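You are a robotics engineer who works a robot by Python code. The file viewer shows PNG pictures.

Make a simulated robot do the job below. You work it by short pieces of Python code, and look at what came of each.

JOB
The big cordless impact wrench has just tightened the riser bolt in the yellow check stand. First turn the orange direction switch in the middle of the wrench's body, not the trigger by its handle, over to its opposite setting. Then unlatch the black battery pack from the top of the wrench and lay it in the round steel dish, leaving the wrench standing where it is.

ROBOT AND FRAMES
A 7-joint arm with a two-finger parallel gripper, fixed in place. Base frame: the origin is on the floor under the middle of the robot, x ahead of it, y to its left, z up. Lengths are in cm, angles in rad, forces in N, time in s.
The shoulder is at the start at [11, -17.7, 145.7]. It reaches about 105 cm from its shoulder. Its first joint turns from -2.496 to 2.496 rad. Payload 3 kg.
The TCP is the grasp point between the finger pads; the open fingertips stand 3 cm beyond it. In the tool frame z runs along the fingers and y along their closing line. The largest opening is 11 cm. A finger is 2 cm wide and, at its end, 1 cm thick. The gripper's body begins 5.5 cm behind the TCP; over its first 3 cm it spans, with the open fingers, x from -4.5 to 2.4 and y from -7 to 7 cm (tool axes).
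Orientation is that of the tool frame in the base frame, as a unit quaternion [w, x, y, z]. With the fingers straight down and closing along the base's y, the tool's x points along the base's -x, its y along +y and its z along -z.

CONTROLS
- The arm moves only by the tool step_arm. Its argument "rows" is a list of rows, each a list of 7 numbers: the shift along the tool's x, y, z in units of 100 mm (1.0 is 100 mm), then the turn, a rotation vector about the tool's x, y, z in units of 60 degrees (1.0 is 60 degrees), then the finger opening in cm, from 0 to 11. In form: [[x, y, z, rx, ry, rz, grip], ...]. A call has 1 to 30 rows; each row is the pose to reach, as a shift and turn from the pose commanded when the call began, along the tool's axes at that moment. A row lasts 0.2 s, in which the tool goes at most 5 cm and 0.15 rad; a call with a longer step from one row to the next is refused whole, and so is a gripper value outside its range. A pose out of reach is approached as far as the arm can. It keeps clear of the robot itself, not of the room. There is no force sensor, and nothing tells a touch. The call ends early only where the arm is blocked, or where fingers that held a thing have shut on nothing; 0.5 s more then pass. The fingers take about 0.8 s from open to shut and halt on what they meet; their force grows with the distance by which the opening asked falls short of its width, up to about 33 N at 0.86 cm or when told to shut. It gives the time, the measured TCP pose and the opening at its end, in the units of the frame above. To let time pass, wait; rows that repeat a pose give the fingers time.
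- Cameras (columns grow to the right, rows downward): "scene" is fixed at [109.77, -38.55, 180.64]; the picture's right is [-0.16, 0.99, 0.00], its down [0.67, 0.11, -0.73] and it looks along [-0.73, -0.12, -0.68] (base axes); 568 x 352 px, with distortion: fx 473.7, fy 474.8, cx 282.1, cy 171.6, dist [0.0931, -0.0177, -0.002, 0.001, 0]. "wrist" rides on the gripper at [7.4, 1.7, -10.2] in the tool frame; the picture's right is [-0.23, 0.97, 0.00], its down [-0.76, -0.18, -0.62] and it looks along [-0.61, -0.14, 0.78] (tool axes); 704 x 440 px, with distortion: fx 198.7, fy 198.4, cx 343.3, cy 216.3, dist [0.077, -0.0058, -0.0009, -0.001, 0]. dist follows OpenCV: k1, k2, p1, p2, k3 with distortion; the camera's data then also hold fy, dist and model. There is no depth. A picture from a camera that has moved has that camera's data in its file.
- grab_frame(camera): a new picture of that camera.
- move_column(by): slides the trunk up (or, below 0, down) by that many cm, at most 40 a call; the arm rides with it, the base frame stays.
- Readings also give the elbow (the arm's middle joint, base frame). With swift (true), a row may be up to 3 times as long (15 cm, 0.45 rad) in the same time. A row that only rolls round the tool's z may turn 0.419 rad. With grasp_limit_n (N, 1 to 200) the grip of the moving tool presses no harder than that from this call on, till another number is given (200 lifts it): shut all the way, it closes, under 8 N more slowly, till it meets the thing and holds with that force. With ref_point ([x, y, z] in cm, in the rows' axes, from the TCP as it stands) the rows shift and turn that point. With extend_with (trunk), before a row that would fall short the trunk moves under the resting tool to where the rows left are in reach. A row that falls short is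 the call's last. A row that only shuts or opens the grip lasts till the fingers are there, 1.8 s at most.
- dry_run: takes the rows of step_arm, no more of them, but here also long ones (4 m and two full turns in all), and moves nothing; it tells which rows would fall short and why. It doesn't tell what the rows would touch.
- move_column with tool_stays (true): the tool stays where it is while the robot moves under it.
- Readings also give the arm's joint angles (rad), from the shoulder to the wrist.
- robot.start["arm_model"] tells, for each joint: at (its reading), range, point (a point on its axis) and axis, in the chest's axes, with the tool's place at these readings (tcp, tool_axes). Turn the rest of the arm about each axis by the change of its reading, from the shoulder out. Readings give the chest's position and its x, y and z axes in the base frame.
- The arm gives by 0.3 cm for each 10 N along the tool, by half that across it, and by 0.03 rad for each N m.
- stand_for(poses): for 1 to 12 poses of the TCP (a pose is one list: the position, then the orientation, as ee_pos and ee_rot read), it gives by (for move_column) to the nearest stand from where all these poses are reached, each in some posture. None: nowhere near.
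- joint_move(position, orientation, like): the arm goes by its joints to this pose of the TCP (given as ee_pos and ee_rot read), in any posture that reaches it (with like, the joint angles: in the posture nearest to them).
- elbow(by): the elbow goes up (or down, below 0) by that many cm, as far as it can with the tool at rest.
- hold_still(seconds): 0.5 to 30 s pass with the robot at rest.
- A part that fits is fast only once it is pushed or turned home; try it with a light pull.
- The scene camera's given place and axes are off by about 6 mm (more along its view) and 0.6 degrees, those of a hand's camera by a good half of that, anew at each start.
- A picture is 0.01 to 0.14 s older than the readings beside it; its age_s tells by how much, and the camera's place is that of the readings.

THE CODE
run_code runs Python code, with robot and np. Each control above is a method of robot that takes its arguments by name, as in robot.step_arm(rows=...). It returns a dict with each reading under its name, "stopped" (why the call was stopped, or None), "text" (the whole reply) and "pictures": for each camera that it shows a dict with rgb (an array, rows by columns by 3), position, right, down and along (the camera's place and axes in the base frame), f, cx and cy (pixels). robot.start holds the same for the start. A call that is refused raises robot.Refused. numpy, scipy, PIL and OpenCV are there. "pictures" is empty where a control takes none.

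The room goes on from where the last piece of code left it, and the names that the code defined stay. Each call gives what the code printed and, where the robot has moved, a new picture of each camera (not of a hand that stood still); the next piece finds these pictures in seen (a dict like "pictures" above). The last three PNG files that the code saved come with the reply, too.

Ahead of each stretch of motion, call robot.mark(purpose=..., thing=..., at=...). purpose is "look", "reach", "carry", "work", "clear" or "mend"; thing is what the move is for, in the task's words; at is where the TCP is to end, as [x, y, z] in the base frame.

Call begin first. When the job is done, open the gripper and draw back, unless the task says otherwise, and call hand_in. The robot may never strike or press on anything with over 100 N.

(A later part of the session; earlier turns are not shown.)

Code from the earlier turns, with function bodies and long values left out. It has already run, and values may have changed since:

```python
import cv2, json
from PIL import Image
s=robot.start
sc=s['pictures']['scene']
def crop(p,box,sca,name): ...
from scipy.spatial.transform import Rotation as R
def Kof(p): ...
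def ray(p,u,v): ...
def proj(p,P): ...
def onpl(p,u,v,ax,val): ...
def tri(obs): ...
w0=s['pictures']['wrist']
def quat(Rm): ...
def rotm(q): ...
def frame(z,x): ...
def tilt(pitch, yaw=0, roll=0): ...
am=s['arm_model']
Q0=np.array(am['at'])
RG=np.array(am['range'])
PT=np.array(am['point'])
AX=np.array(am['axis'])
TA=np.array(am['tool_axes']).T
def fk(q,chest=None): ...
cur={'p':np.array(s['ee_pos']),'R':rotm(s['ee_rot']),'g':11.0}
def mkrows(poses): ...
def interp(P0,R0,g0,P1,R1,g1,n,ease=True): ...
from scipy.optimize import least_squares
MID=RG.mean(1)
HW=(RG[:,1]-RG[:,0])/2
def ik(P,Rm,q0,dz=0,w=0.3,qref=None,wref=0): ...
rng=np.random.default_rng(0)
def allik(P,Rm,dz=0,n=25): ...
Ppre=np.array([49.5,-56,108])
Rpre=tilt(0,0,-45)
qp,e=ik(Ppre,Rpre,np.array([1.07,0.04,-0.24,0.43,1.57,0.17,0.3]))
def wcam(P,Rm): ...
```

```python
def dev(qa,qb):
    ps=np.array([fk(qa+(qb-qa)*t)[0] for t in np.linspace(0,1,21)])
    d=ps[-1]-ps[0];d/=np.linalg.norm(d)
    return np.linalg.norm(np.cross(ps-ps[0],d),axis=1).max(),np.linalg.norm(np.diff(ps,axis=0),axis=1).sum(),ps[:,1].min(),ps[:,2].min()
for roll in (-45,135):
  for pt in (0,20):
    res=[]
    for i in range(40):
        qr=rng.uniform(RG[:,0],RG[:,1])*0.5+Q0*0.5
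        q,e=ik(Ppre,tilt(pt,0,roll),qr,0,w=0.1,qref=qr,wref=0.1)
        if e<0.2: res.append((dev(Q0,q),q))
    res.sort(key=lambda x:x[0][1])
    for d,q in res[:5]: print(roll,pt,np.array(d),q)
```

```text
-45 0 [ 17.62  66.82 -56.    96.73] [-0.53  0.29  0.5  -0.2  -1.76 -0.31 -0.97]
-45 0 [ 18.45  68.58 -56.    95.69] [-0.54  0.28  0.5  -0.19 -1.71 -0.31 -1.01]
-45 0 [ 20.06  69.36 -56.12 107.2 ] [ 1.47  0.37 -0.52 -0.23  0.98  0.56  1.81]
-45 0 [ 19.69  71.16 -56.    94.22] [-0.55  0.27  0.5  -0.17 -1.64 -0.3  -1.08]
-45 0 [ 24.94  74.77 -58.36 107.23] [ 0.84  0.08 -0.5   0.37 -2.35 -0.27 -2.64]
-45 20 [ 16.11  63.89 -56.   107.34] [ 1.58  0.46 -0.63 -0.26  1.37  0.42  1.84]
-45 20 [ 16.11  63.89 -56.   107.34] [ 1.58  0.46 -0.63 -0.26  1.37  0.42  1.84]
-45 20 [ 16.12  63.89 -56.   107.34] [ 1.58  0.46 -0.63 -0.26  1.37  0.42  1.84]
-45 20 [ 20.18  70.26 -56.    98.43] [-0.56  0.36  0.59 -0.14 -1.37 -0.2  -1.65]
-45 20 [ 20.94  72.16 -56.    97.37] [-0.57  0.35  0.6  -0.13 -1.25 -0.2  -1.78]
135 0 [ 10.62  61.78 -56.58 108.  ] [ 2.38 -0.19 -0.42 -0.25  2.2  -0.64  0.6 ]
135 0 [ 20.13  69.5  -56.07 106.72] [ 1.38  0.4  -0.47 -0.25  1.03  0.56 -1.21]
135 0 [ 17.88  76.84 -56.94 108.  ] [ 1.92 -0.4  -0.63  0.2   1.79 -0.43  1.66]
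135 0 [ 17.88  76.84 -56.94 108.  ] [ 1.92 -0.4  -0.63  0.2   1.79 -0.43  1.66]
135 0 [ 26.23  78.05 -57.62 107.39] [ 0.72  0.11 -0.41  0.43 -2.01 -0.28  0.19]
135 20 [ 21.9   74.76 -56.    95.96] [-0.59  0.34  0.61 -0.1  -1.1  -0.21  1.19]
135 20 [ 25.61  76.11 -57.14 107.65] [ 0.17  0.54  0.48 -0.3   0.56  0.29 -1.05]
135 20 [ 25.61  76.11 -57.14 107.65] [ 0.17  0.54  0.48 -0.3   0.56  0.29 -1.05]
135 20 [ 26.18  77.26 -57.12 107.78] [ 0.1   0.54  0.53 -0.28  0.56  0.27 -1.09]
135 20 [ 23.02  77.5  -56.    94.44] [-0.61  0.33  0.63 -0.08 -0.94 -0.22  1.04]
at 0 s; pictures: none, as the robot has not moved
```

```python
AXN=np.linalg.norm(AX,axis=1)
def fkb(Q,chest):
    n=len(Q);Rm=np.tile(np.eye(3),(n,1,1));t=np.zeros((n,3))
    for i in range(7):
        Ri=R.from_rotvec(AX[i][None]*(Q[:,i]-Q0[i])[:,None]).as_matrix()
        t=np.einsum('nij,nj->ni',Rm,PT[i]-Ri@PT[i])+t;Rm=Rm@Ri
    return Rm@np.array(am['tcp'])+t+chest,Rm@TA
def optpath(qa,qb,P,Rm,N=20,wj=15,chest=None):
    chest=np.array(s['chest position']) if chest is None else chest
    def f(x):
        Q=np.vstack([qa,x.reshape(N,7)]);p,r=fkb(Q,chest)
        dr=R.from_matrix(np.transpose(r[:-1],(0,2,1))@r[1:]).as_rotvec()
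        return np.concatenate([np.diff(p,axis=0).ravel(),25*dr.ravel(),wj*(np.diff(Q,axis=0)*AXN).ravel(),30*(p[-1]-P),1000*R.from_matrix(Rm.T@r[-1]).as_rotvec(),1.5*(((Q-MID)/HW)**5).ravel(),10*(Q[-1]-qb)])
    x0=np.clip(np.linspace(qa,qb,N+1)[1:],RG[:,0]+.01,RG[:,1]-.01).ravel()
    r=least_squares(f,x0,bounds=(np.tile(RG[:,0],N),np.tile(RG[:,1],N)),max_nfev=40)
    Q=r.x.reshape(N,7);return Q,*fkb(Q,chest)
cands={}
for nm,qb in [('A',qp),('B',np.array([0.84,0.08,-0.5,0.37,-2.35,-0.27,-2.64])),('C',np.array([-0.53,0.29,0.5,-0.2,-1.76,-0.31,-0.97]))]:
    Q,p,r=optpath(Q0,qb,Ppre,Rpre)
    cands[nm]=(Q,p,r)
    print(nm,np.linalg.norm(np.diff(p,axis=0),axis=1).sum())
    for i in range(0,20,2): print('  ',Q[i+1],p[i+1],r[i+1][:,2])
    ps=[(p[i],r[i],6) for i in range(20)]
    ps+=[([49.6,-68.5,104],tilt(0,0,-45),4),([49.6,-68.5,104],tilt(0,0,45),4),([49.6,-62,106],tilt(0,0,45),4),([49,-68,123],tilt(45),11),([49,-77,116],tilt(45),11),([49,-77,124],tilt(45),11)]
    print(robot.dry_run(rows=mkrows(ps))['text'])
```

```text
A 59.601420246372065
   [ 1.14  0.56 -0.58  0.13  0.4  -0.63  0.37] [ 73.71 -24.52 119.57] [ 0.19  0.28 -0.94]
   [ 1.22  0.47 -0.54  0.17  0.42 -0.59  0.32] [ 77.12 -30.93 118.05] [ 0.42  0.46 -0.78]
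   [ 1.27  0.37 -0.5   0.21  0.47 -0.54  0.27] [ 79.22 -36.91 116.3 ] [ 0.66  0.52 -0.54]
   [ 1.29  0.27 -0.45  0.27  0.57 -0.49  0.22] [ 79.69 -42.11 114.41] [ 0.87  0.42 -0.26]
   [ 1.28  0.19 -0.41  0.32  0.71 -0.42  0.19] [ 78.15 -46.25 112.68] [ 0.98  0.17 -0.01]
   [ 1.25  0.11 -0.38  0.36  0.87 -0.33  0.18] [ 74.58 -49.33 111.35] [ 0.97 -0.16  0.17]
   [ 1.21  0.06 -0.36  0.4   1.01 -0.23  0.19] [ 69.44 -51.65 110.41] [ 0.84 -0.49  0.25]
   [ 1.17  0.02 -0.36  0.42  1.14 -0.12  0.21] [ 63.29 -53.46 109.64] [ 0.6  -0.76  0.23]
   [ 1.15  0.   -0.36  0.44  1.25 -0.    0.22] [ 56.54 -54.9  108.87] [ 0.31 -0.94  0.14]
   [ 1.15 -0.   -0.37  0.45  1.35  0.11  0.23] [ 49.5 -56.  108. ] [ 0. -1.  0.]
would fall short: row 17 (row 17: joint 3, 6 at its end (1 is at the shoulder); short by 2.1 cm and 3.578 rad; another posture of the arm reaches the last pose; with extend_with the robot looks for a place from which the rows are in reach)
B 51.1940762595766
   [ 0.94  0.6  -0.59  0.07  0.11 -0.68  0.06] [ 70.61 -23.53 116.58] [-0.07 -0.13 -0.99]
   [ 0.88  0.54 -0.56  0.07 -0.21 -0.68 -0.26] [ 71.42 -29.1  112.74] [-0.12 -0.27 -0.95]
   [ 0.84  0.49 -0.53  0.08 -0.54 -0.68 -0.57] [ 71.7  -34.44 109.53] [-0.16 -0.43 -0.89]
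   [ 0.8   0.42 -0.52  0.1  -0.9  -0.68 -0.9 ] [ 71.22 -39.33 107.18] [-0.19 -0.57 -0.8 ]
   [ 0.77  0.36 -0.5   0.14 -1.27 -0.67 -1.25] [ 69.55 -43.5  105.81] [-0.22 -0.69 -0.69]
   [ 0.74  0.29 -0.49  0.18 -1.61 -0.63 -1.59] [ 66.68 -47.01 105.21] [-0.23 -0.8  -0.55]
   [ 0.73  0.23 -0.48  0.23 -1.88 -0.57 -1.9 ] [ 62.87 -49.91 105.28] [-0.21 -0.89 -0.41]
   [ 0.75  0.18 -0.48  0.28 -2.09 -0.48 -2.17] [ 58.57 -52.32 105.86] [-0.17 -0.95 -0.26]
   [ 0.79  0.12 -0.49  0.32 -2.25 -0.38 -2.4 ] [ 54.06 -54.34 106.79] [-0.09 -0.99 -0.12]
   [ 0.86  0.08 -0.5   0.37 -2.39 -0.27 -2.61] [ 49.51 -56.   108.  ] [-0. -1.  0.]
would fall short: row 16, 17, 18, 19, 20, 21, 22, 23, 24, 25, 26 (row 16: joint 2, 3 at its end (1 is at the shoulder); short by 2.3 cm and 0.122 rad; another posture of the arm reaches the last pose; with extend_with the robot looks for a place from which the rows are in reach)
C 44.85204150729669
   [ 0.85  0.63 -0.53  0.03  0.21 -0.67  0.12] [ 69.19 -21.78 117.03] [-0.16 -0.11 -0.98]
   [ 0.67  0.61 -0.43 -0.03 -0.01 -0.65 -0.13] [ 68.13 -25.73 113.96] [-0.29 -0.25 -0.92]
   [ 0.49  0.59 -0.32 -0.08 -0.25 -0.63 -0.34] [ 66.35 -29.69 111.65] [-0.39 -0.39 -0.84]
   [ 0.32  0.57 -0.2  -0.11 -0.49 -0.6  -0.52] [ 64.22 -33.64 109.9 ] [-0.45 -0.53 -0.72]
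   [ 0.16  0.54 -0.08 -0.14 -0.73 -0.57 -0.67] [ 61.93 -37.55 108.56] [-0.48 -0.66 -0.58]
   [ 0.    0.51  0.05 -0.16 -0.96 -0.53 -0.79] [ 59.54 -41.41 107.56] [-0.46 -0.78 -0.43]
   [-0.14  0.47  0.17 -0.18 -1.18 -0.49 -0.88] [ 57.07 -45.23 106.9 ] [-0.39 -0.88 -0.28]
   [-0.28  0.43  0.29 -0.19 -1.4  -0.44 -0.95] [ 54.51 -48.96 106.65] [-0.28 -0.95 -0.15]
   [-0.41  0.37  0.4  -0.2  -1.59 -0.38 -0.97] [ 51.94 -52.58 106.96] [-0.14 -0.99 -0.05]
   [-0.52  0.29  0.5  -0.2  -1.77 -0.31 -0.96] [ 49.5 -56.  108. ] [-0. -1.  0.]
would fall short: row 15, 16, 17, 18, 19, 20, 21, 22, 23, 24, 25, 26 (row 15: joint 2, 3 at its end (1 is at the shoulder); short by 1.0 cm and 0.052 rad; another posture of the arm reaches the last pose; with extend_with the robot looks for a place from which the rows are in reach)
at 0 s; pictures: scene, wrist
```

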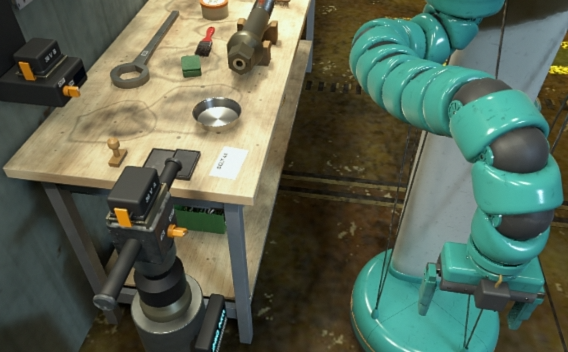

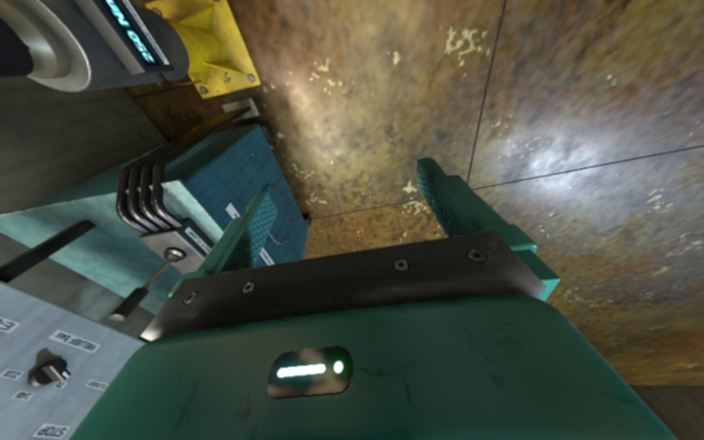

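```python
robot.mark(purpose="reach",thing="orange direction switch",at=[49.5,-56,108])
r=robot.joint_move(position=[float(v) for v in Ppre],orientation=quat(Rpre),like=[float(v) for v in qp])
print(r['text'])
```

```text
time_s: 8.4
ee_pos: [49.63, -56.06, 108.08]
ee_rot: [0.653, 0.653, -0.27, 0.273]
gripper_width: 11.01
joint angles: [0.855, 0.019, -0.614, 0.403, 0.424, 0.225, 0.679]
elbow: [37.31, -14.5, 106.63]
trunk travel left (down, up): [-76.4, 12.6]
chest position: [0.09, -0.24, 137.18]
chest axes: [[1.0, 0.0, -0.0013], [0.0, 1.0, 0.0016], [0.0013, -0.0016, 1.0]]
at 8 s; pictures: scene, wrist
```

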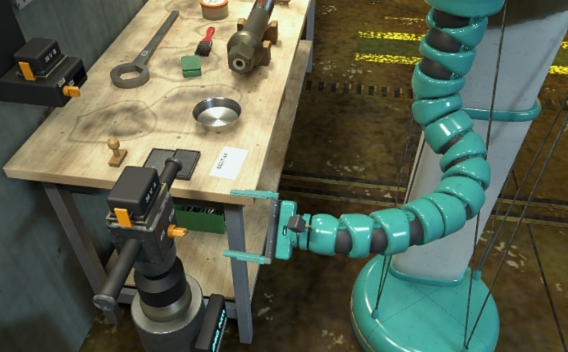

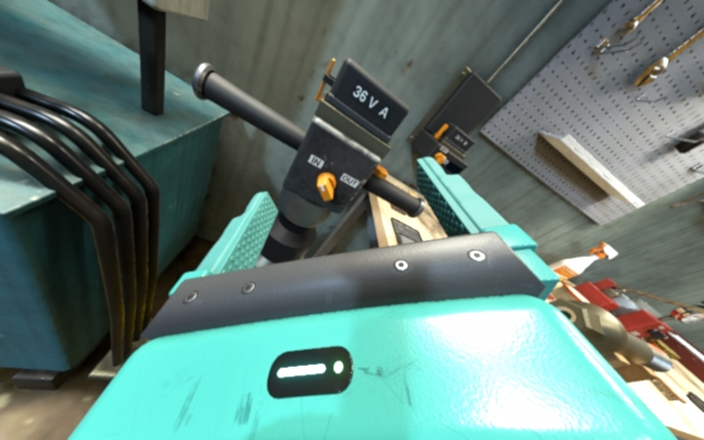

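```python
cur.update(p=Ppre.copy(),R=Rpre.copy());last=r
w1=seen['wrist'];s1=seen['scene']
print({a:b for a,b in w1.items() if a!='rgb'})
print(fk(np.array(r['joint angles']),r['chest position'])[0])
crop(w1,(280,45,430,215),7,'a.png')
def rect(p,o,eu,ev,ur,vr,sca,name=None,grid=1):
    us=np.arange(ur[0],ur[1],1/sca);vs=np.arange(vr[0],vr[1],1/sca)
    U,V=np.meshgrid(us,vs)
    P=np.array(o)+U.reshape(-1,1)*np.array(eu)+V.reshape(-1,1)*np.array(ev)
    uv=proj(p,P).reshape(*U.shape,2).astype(np.float32)
    im=cv2.remap(p['rgb'],uv[...,0],uv[...,1],cv2.INTER_CUBIC)
    if grid:
        for u in np.arange(np.ceil(ur[0]),ur[1],grid):
            x=int((u-ur[0])*sca)
            cv2.putText(im,'%g'%u,(x-10,12),0,0.4,(255,0,0),1)
            for v in np.arange(np.ceil(vr[0]),vr[1],grid):
                cv2.circle(im,(x,int((v-vr[0])*sca)),1,(255,0,0),-1)
        for v in np.arange(np.ceil(vr[0]),vr[1],grid): cv2.putText(im,'%g'%v,(0,int((v-vr[0])*sca)+4),0,0.4,(255,0,0),1)
    if name: Image.fromarray(im).save(name)
    return im
rect(w1,[0,-72.4,0],[-1,0,0],[0,0,-1],(-60,-38),(-119,-96),45,'b.png')
crop(s1,(210,175,320,275),9,'c.png')
```

```text
{'position': array([ 53.5 , -45.85, 114.39]), 'right': array([-0.85, -0.  ,  0.53]), 'down': array([-0.41,  0.62, -0.67]), 'along': array([-0.32, -0.78, -0.53]), 'f': 198.7, 'cx': 343.3, 'cy': 216.3, 'fy': 198.4, 'dist': array([ 0.08, -0.01, -0.  , -0.  ,  0.  ]), 'model': 'radial', 'age_s': 0.047}
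[ 61.88 -38.36 112.6 ]
at 8 s; pictures: a.png, b.png, c.png
```

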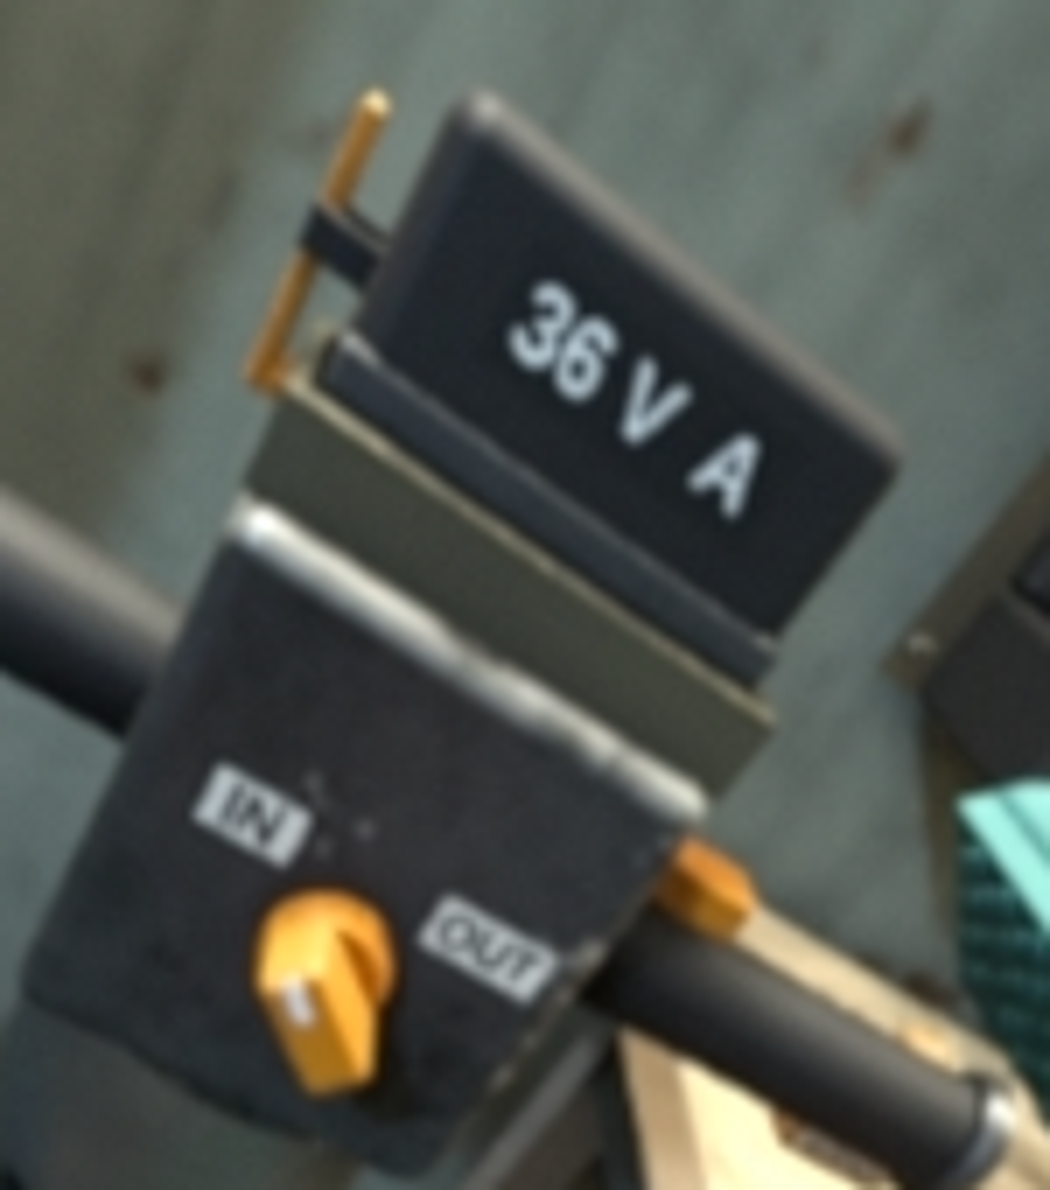

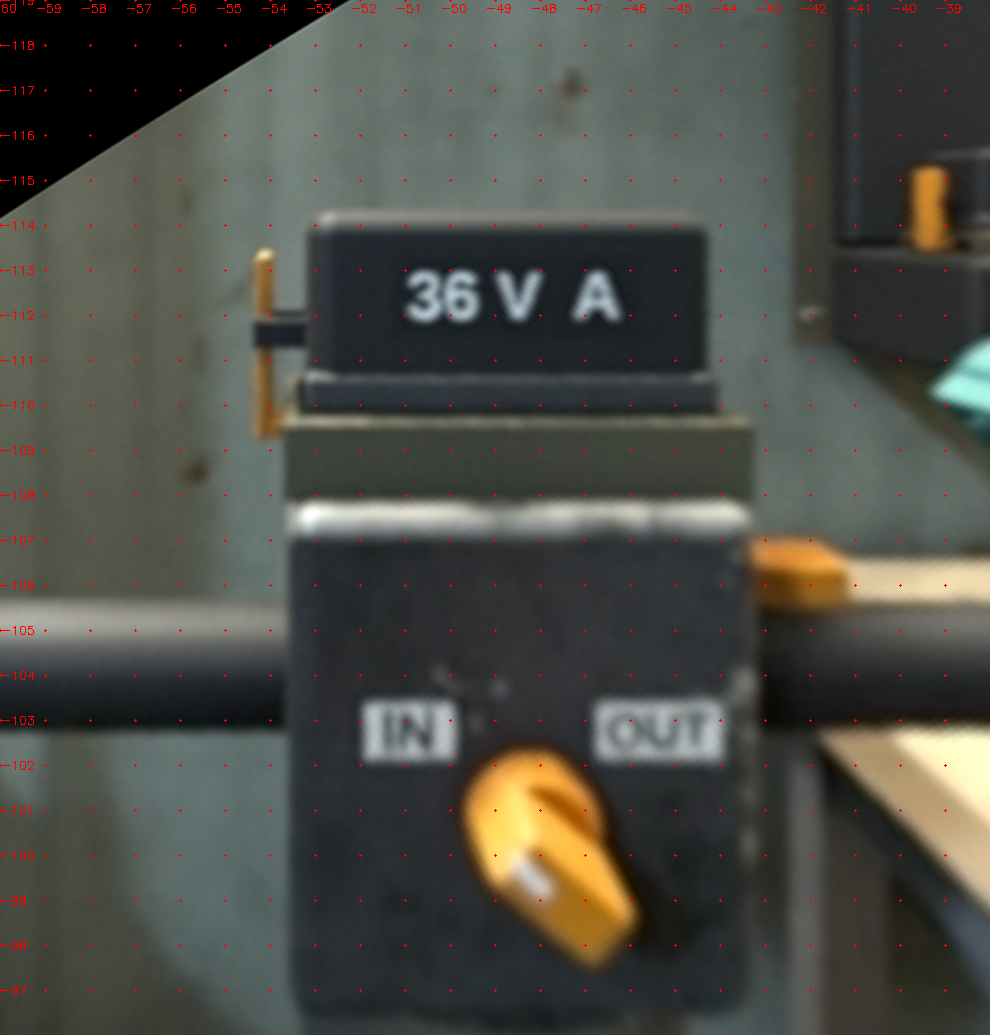

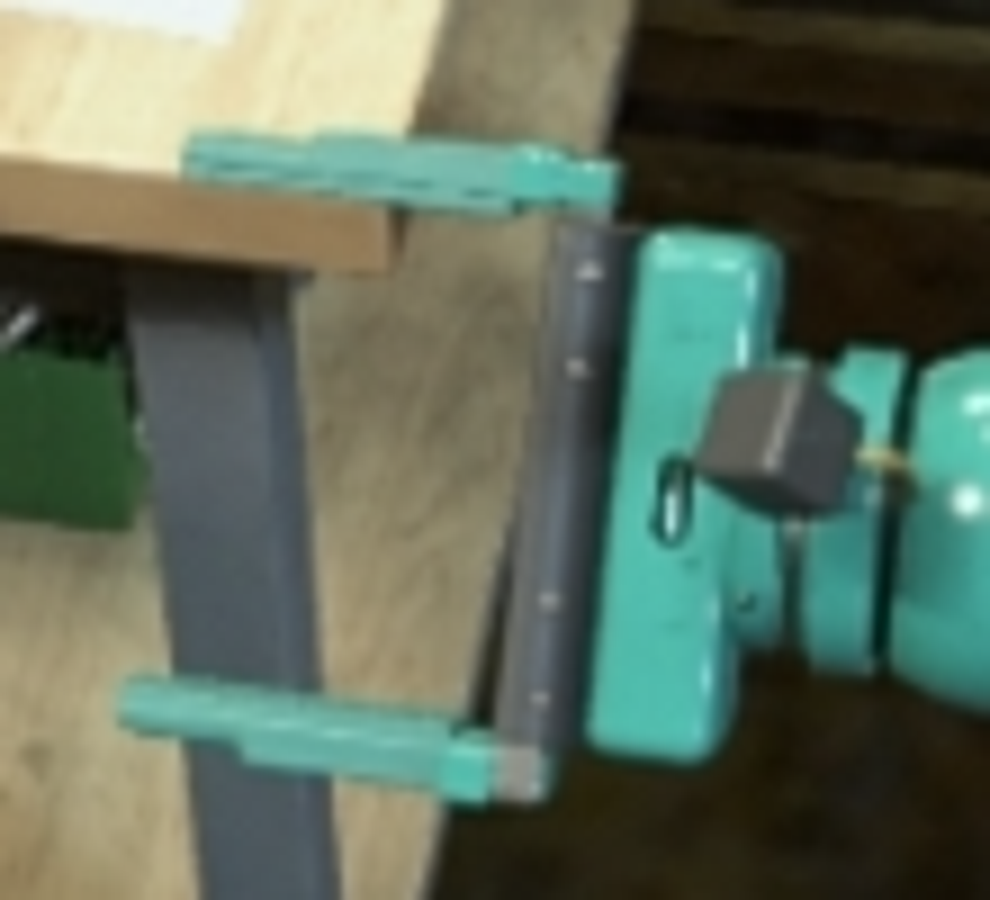

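```python
def tp(r,v): return np.array(r['ee_pos'])+np.array(v,float)@rotm(r['ee_rot']).T
print('tips scene',proj(s1,tp(r,[[0,6,3],[0,-6,3]])),np.array([[210+186/9,175+158/9],[210+119/9,175+703/9]])-.5)
print('tips wrist',proj(w1,tp(r,[[1,5.5,3],[-1,5.5,3],[1,6.5,3],[1,-5.5,3],[-1,-5.5,3],[1,-6.5,3]])))
F={'IN':((316,161.4),(162.75,235)),'OUT':((349.7,180.4),(171.75,215)),'mark':((322.3,188.3),(183.9,233.9)),'latch':((333.4,59),(120.7,209.4)),
 'bat++':((280+470/7,45+100/7),(100+540/14,160+585/14)),'bat-+':((280+902/7,45+450/7),(100+780/14,160+125/14)),
 'sock++':((280+290/7,45+385/7),(100+650/14,160+888/14)),'sock-+':((280+775/7,45+715/7),(100+920/14,160+325/14)),
 'hend':((203,80),(105,301.5))}
for k,(a,b) in F.items(): print(k,*tri([(w1,a[0]-.5,a[1]-.5),(s1,b[0]-.5,b[1]-.5)]))
crop(w1,(220,140,480,290),6,'a.png')
rect(w1,[0,-69.5,0],[-1,0,0],[0,0,-1],(-53,-44),(-106,-97),100,'b.png')
```

```text
tips scene [[233.66 195.8 ]
 [226.5  255.65]] [[230.17 192.06]
 [222.72 252.61]]
tips wrist [[419.87 154.66]
 [419.42 180.73]
 [435.83 150.99]
 [269.02 187.13]
 [280.42 208.09]
 [256.56 189.63]]
IN [ 50.42 -73.85 102.56] [0.56, 0.56]
OUT [ 44.53 -74.06 102.42] [0.49, 0.49]
mark [ 48.31 -70.15 101.15] [0.54, 0.54]
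latch [ 53.99 -78.99 113.44] [0.5, 0.5]
bat++ [ 52.5  -75.9  114.42] [0.57, 0.57]
bat-+ [ 42.84 -76.22 114.36] [0.43, 0.43]
sock++ [ 53.31 -74.95 109.46] [0.45, 0.45]
sock-+ [ 41.96 -75.24 109.51] [0.48, 0.48]
hend [ 67.05 -78.57 102.49] [0.63, 0.63]
at 8 s; pictures: a.png, b.png
```

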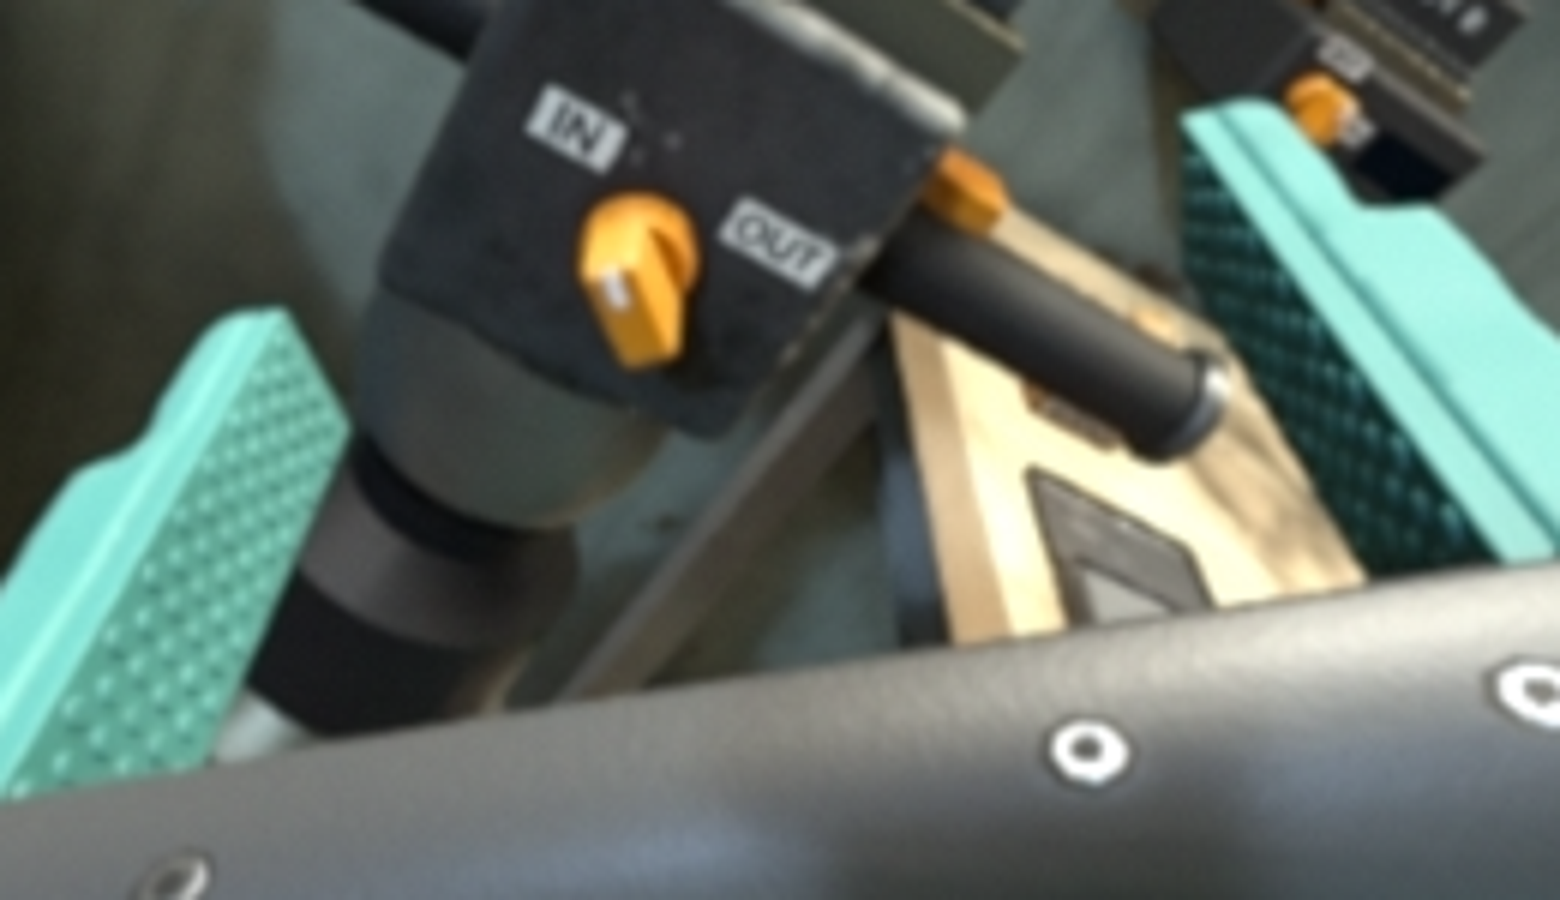

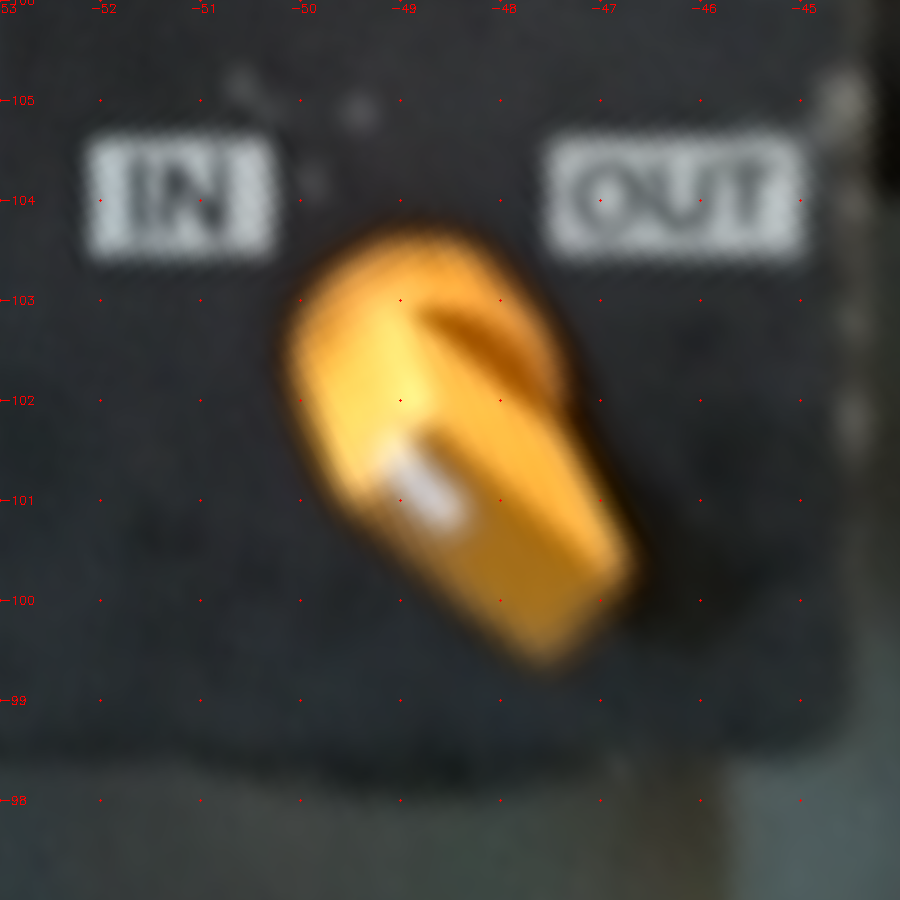

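```python
views={'w1':(w1,r),'s':(s1,None)}
OBS=[]  # (view,name,u,v)
for k,(a,b) in F.items(): OBS+= [('w1',k,a[0]-.5,a[1]-.5),('s',k,b[0]-.5,b[1]-.5)]
KN=[('s',tp(r,[0,6,3]),230.17,192.06),('s',tp(r,[0,-6,3]),222.72,252.61),
    ('w1',tp(r,[1,5.5,3]),416.7,159.5),('w1',tp(r,[-1,5.5,3]),416.7,186),('w1',tp(r,[1,-5.5,3]),267,190.8),('w1',tp(r,[-1,-5.5,3]),277.8,211)]
def corr(p,x):
    B=np.stack([p['right'],p['down'],p['along']],1)
    B2=B@R.from_rotvec(x[3:]).as_matrix();c=dict(p)
    c.update(position=np.array(p['position'])+B@x[:3],right=B2[:,0],down=B2[:,1],along=B2[:,2]);return c
def ba(verbose=True):
    global XW,XS,PTS
    names=sorted({o[1] for o in OBS})
    P0=[tri([(views[o[0]][0],o[2],o[3]) for o in OBS if o[1]==n])[0] for n in names]
    def f(x):
        cs={k:corr(v[0],x[6:12] if k=='s' else x[:6]) for k,v in views.items()}
        P=dict(zip(names,x[12:].reshape(-1,3)))
        e=[(proj(cs[v],P[n])[0]-[a,b])/0.6 for v,n,a,b in OBS]+[(proj(cs[v],p)[0]-[a,b])/0.9 for v,p,a,b in KN]
        e+=[x[:3]/0.25,x[3:6]/0.005,x[6:9]/0.5,x[9:12]/0.008]
        return np.concatenate(e)
    o=least_squares(f,np.concatenate([np.zeros(12),np.ravel(P0)]),loss='soft_l1',x_scale='jac')
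    XW,XS=o.x[:6],o.x[6:12];PTS=dict(zip(names,o.x[12:].reshape(-1,3)))
    print('rms',np.sqrt(np.mean(o.fun**2)),'W',XW[:3],np.degrees(XW[3:]),'S',XS[:3],np.degrees(XS[3:]))
    if verbose:
        for n in names: print(n,PTS[n])
ba()
W=corr(w1,XW)
rect(W,[0,PTS['mark'][1],0],[-1,0,0],[0,0,-1],(-53,-44),(-106,-97),100,'b.png')
kx,kz=48.0,100.9
ps=[([kx,-63.5,kz],tilt(0,0,-45),4),([kx,-68.8,kz],tilt(0,0,-45),4),([kx,-68.8,kz],tilt(0,0,48),4),([kx,-63,kz+1],tilt(0,0,45),4),([48.5,-66,118],tilt(35),11),([48.5,-72,121],tilt(45),11),([48.5,-77.5,115],tilt(45),11),([48.5,-77.5,122],tilt(45),11)]
print(robot.dry_run(rows=mkrows(ps))['text'])
```

```text
rms 0.4502467222964172 W [ 0.15 -0.26 -0.08] [ 0.07  0.13 -0.08] S [0.15 0.3  0.23] [-0.22  0.23 -0.41]
IN [ 50.89 -72.92 102.94]
OUT [ 45.26 -72.95 102.96]
bat++ [ 52.92 -74.98 114.42]
bat-+ [ 43.58 -75.13 114.48]
hend [ 67.21 -77.9  102.6 ]
latch [ 54.34 -78.07 113.49]
mark [ 48.86 -69.23 101.65]
sock++ [ 53.66 -74.06 109.65]
sock-+ [ 42.79 -74.08 109.82]
every row is in reach
at 8 s; pictures: scene, wrist, b.png
```

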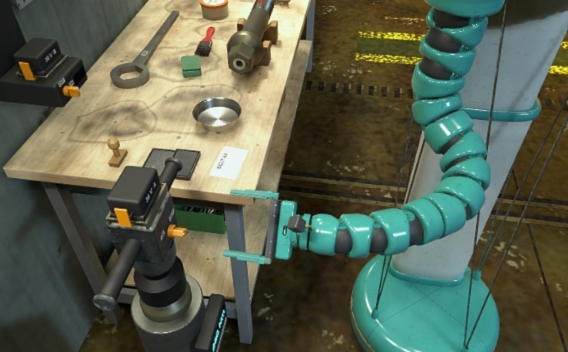

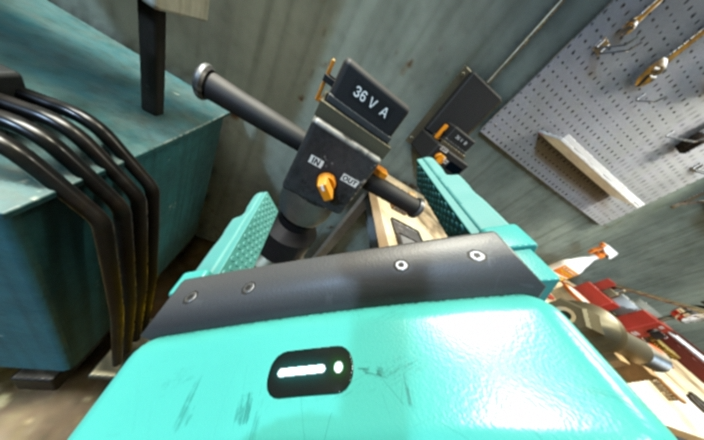

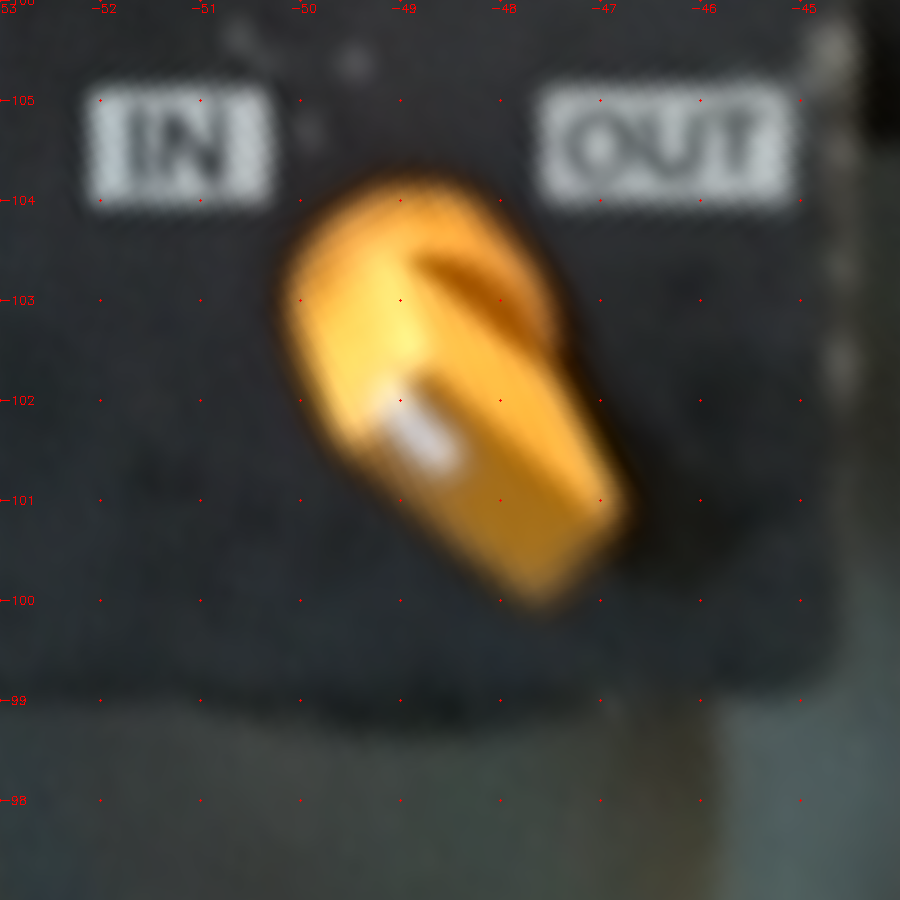

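```python
def go(poses,**kw):
    global last
    rr=robot.step_arm(rows=mkrows(poses),**kw)
    cur.update(p=np.array(poses[-1][0],float),R=poses[-1][1],g=poses[-1][2]);last=rr
    print(rr['text']);print('stopped',rr['stopped'],'err',np.array(rr['ee_pos'])-cur['p'],np.degrees(R.from_matrix(cur['R'].T@rotm(rr['ee_rot'])).as_rotvec()))
    return rr
def line(P,Rm,g,n,ease=True): return interp(cur['p'],cur['R'],cur['g'],np.array(P,float),Rm,g,n,ease)
robot.mark(purpose="reach",thing="orange direction switch",at=[48.15,-68.1,101.1])
r2=go(line([48.15,-63.5,101.1],tilt(0,0,-45),4,7))
```

```text
time_s: 10.1
ee_pos: [48.25, -63.36, 100.97]
ee_rot: [0.654, 0.654, -0.269, 0.27]
gripper_width: 3.99
joint angles: [1.009, 0.049, -0.433, 0.351, 0.761, 0.229, 0.724]
elbow: [35.85, -22.06, 100.14]
joints allow a turn about the tool's z of: [2.443, -4.014]
trunk travel left (down, up): [-76.4, 12.6]
chest position: [0.13, -0.18, 137.18]
chest axes: [[1.0, 0.0001, -0.0013], [-0.0001, 1.0, 0.0021], [0.0013, -0.0021, 1.0]]
stopped None err [ 0.1   0.14 -0.13] [ 0.03  0.07 -0.21]
at 10 s; pictures: scene, wrist
```

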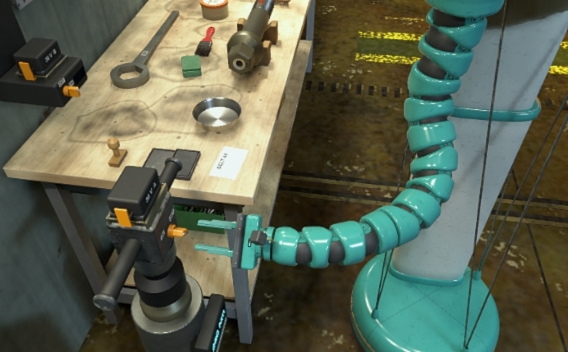

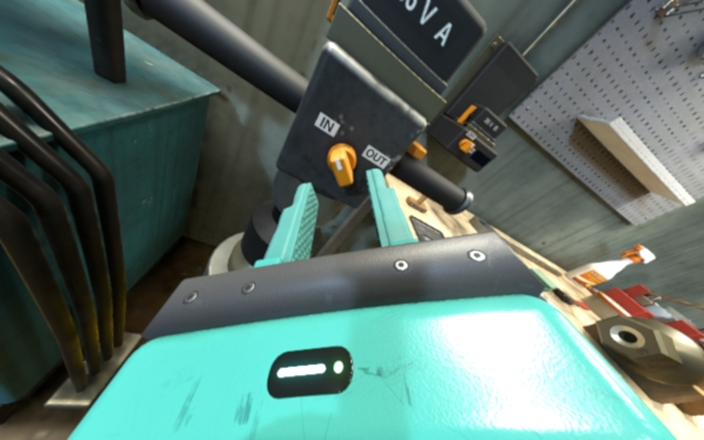

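```python
w2=seen['wrist'];s2=seen['scene']
crop(w2,(285,100,405,220),10,'a.png')
crop(s2,(150,205,240,265),14,'b.png')
crop(w2,(310,0,500,130),7,'c.png')
print(proj(corr(w2,XW),[PTS[k] for k in('IN','OUT','mark','sock++','sock-+','bat-+')]))
print(proj(corr(w2,XW),tp(r2,[[1,2,3],[1,-2,3],[-1,-2,3]])),proj(corr(s2,XS),tp(r2,[[0,2.5,3],[0,-2.5,3]])))
```

```text
[[325.9  123.61]
 [375.41 156.07]
 [336.94 164.07]
 [338.06   3.14]
 [445.12  99.4 ]
 [485.44  26.58]]
[[362.39 173.85]
 [308.56 185.16]
 [317.01 206.76]] [[199.2  223.14]
 [196.16 246.53]]
at 10 s; pictures: a.png, b.png, c.png
```

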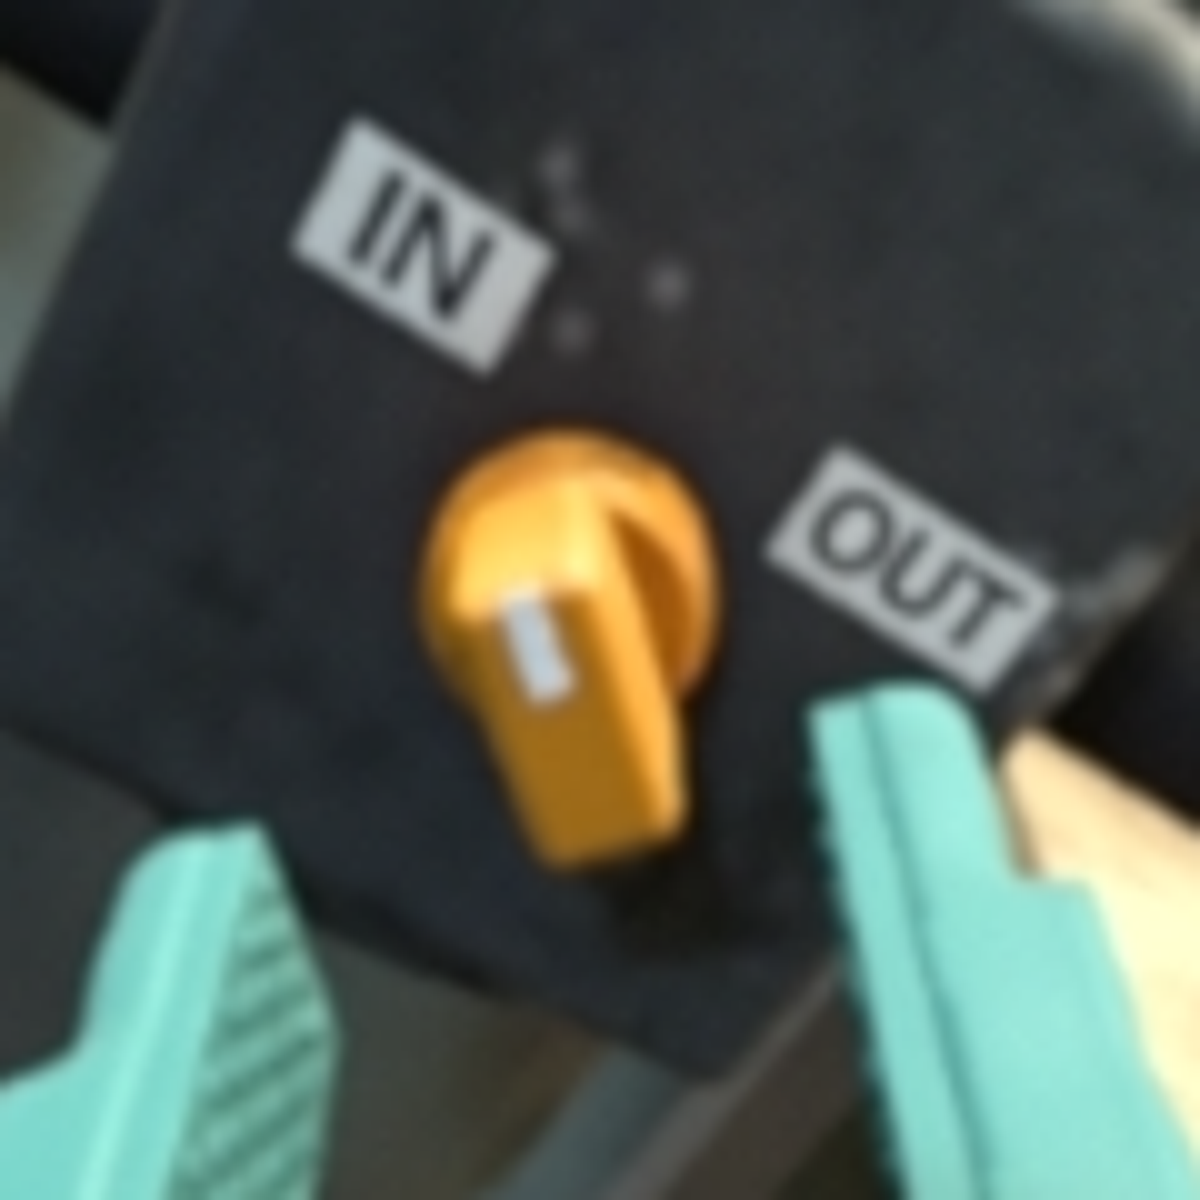

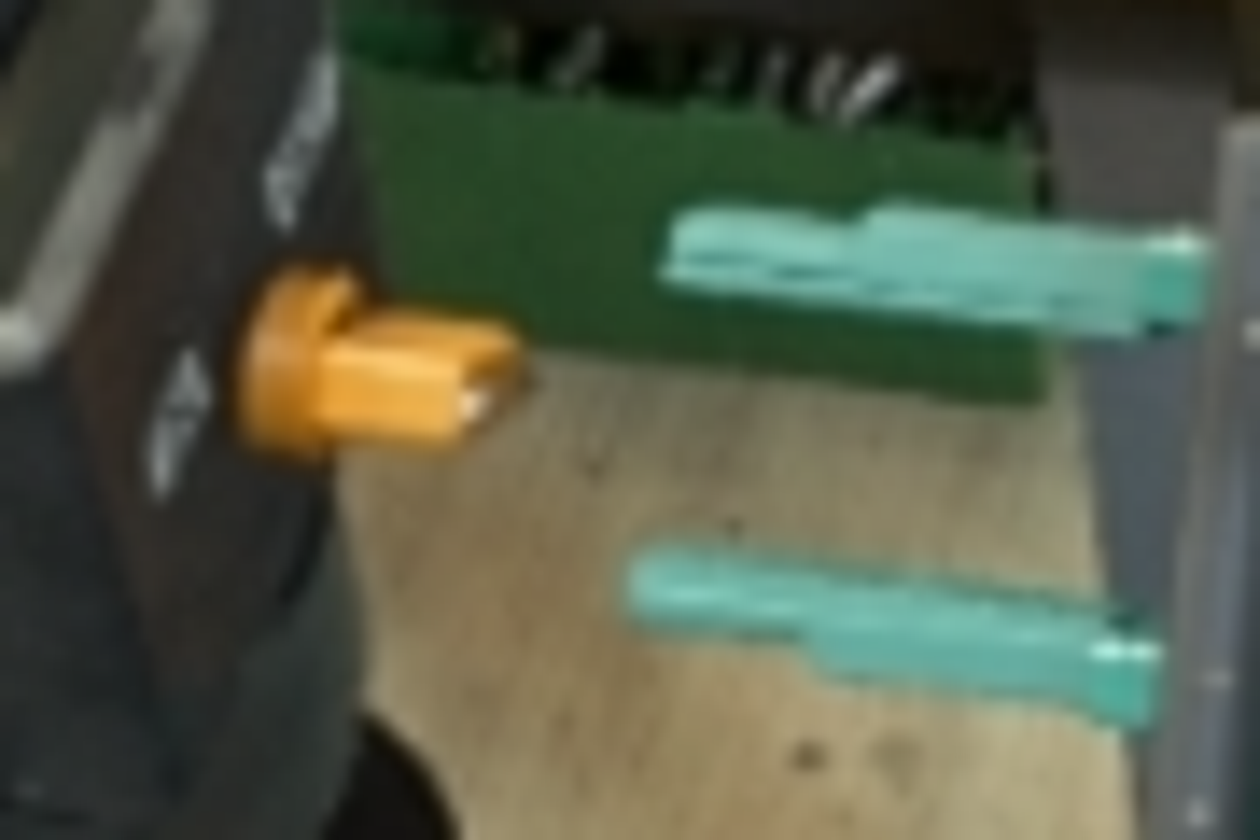

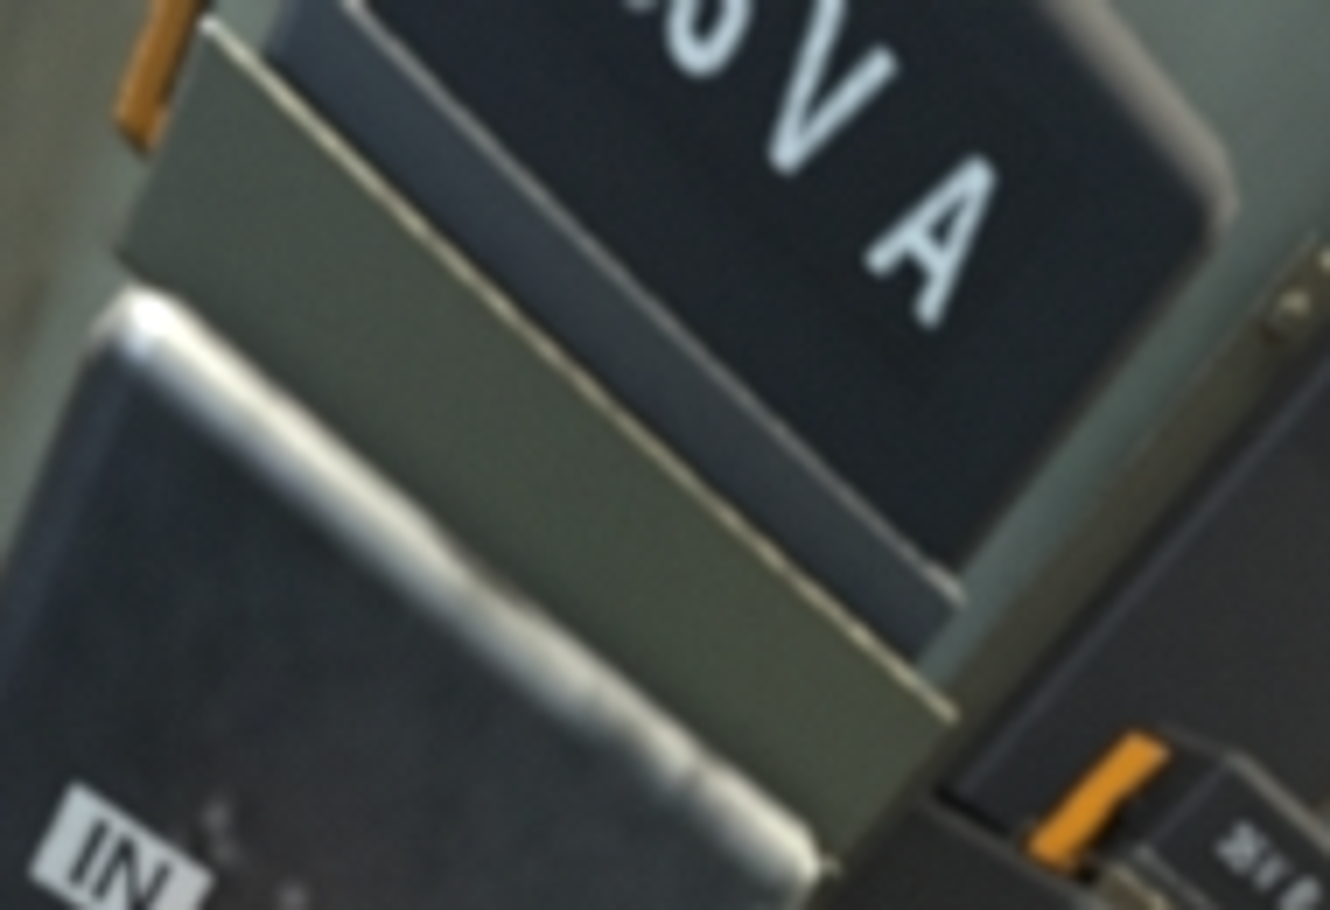

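```python
for w,rr,c in [(w0,s,None),(w1,r,Ppre),(w2,r2,cur['p'])]:
    Rm=rotm(rr['ee_rot']);print(Rm.T@(w['position']-rr['ee_pos']),'tcp from cam',w['position']-Rm@[7.4,1.7,-10.2],rr['ee_pos'],c)
    with np.printoptions(precision=4): print((Rm.T@np.stack([w['right'],w['down'],w['along']],1)).T.ravel())
BT=np.mean([rotm(rr['ee_rot']).T@np.stack([w['right'],w['down'],w['along']],1) for w,rr in[(w0,s),(w1,r),(w2,r2)]],0)
BT=R.from_matrix(BT).as_matrix()
def toolof(w):
    Rm=np.stack([w['right'],w['down'],w['along']],1)@BT.T
    return w['position']-Rm@[7.4,1.7,-10.2],Rm
def tw(w,v):
    p,Rm=toolof(w);return p+np.array(v,float)@Rm.T
views['w2']=(w2,r2)
KN=[('s',tw(w1,[0,6,3]),230.17,192.06),('s',tw(w1,[0,-6,3]),222.72,252.61),
    ('s',tw(w2,[0,2.5,3]),150+668/14-.5,205+243/14-.5),('s',tw(w2,[0,-2.5,3]),150+626/14-.5,205+582/14-.5),
    ('w1',tw(w1,[1,5.5,3]),416.7,159.5),('w1',tw(w1,[-1,5.5,3]),416.7,186),('w1',tw(w1,[1,-5.5,3]),267,190.8),('w1',tw(w1,[-1,-5.5,3]),277.8,211),
    ('w2',tw(w2,[1,2,3]),365.3,170.7),('w2',tw(w2,[1,-2,3]),310.7,181.7),('w2',tw(w2,[-1,-2,3]),318.3,203)]
OBS+=[('w2','IN',284.5+42.3,99.5+24.8),('w2','OUT',284.5+91.2,99.5+57.2),('w2','mark',284.5+53.6,99.5+64.8),('w2','sock++',309.5+205/7,18/7-.5),('w2','sock-+',309.5+960/7,715/7-.5)]
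ba()
ims=[rect(corr(w,XW),[0,PTS['mark'][1],0],[-1,0,0],[0,0,-1],(-51,-45),(-104,-98),100) for w in (w1,w2)]
Image.fromarray(np.hstack(ims)).save('a.png')
ims=[rect(corr(w,XW),[0,PTS['IN'][1],0],[-1,0,0],[0,0,-1],(-55,-41),(-110,-96),55) for w in (w1,w2)]
Image.fromarray(np.hstack(ims)).save('b.png')
```

```text
[  7.12   1.85 -10.26] tcp from cam [ 69.33 -17.98 120.64] [69.05, -18.13, 120.58] None
[-0.2279  0.9736  0.0002 -0.762  -0.1783 -0.6226 -0.6061 -0.1421  0.7826]
[  7.24   1.69 -10.18] tcp from cam [ 49.53 -56.08 107.96] [49.63, -56.06, 108.08] [ 49.5 -56.  108. ]
[-0.2266  0.9739  0.0008 -0.7617 -0.1767 -0.6233 -0.607  -0.1419  0.7819]
[  7.33   1.92 -10.  ] tcp from cam [ 48.05 -63.56 101.08] [48.25, -63.36, 100.97] [ 48.15 -63.5  101.1 ]
[-0.229   0.9734 -0.0003 -0.7619 -0.1795 -0.6223 -0.6059 -0.1423  0.7828]
rms 0.5380312459460798 W [ 0.12 -0.18  0.03] [-0.12  0.39 -0.14] S [0.06 0.4  0.52] [-0.16  0.34 -0.37]
IN [ 50.67 -72.83 102.82]
OUT [ 45.08 -72.85 102.83]
bat++ [ 52.76 -74.87 114.26]
bat-+ [ 43.44 -75.   114.35]
hend [ 66.94 -77.85 102.42]
latch [ 54.15 -77.97 113.33]
mark [ 48.67 -69.1  101.59]
sock++ [ 53.5  -73.92 109.53]
sock-+ [ 42.49 -74.01 109.66]
at 10 s; pictures: a.png, b.png
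```

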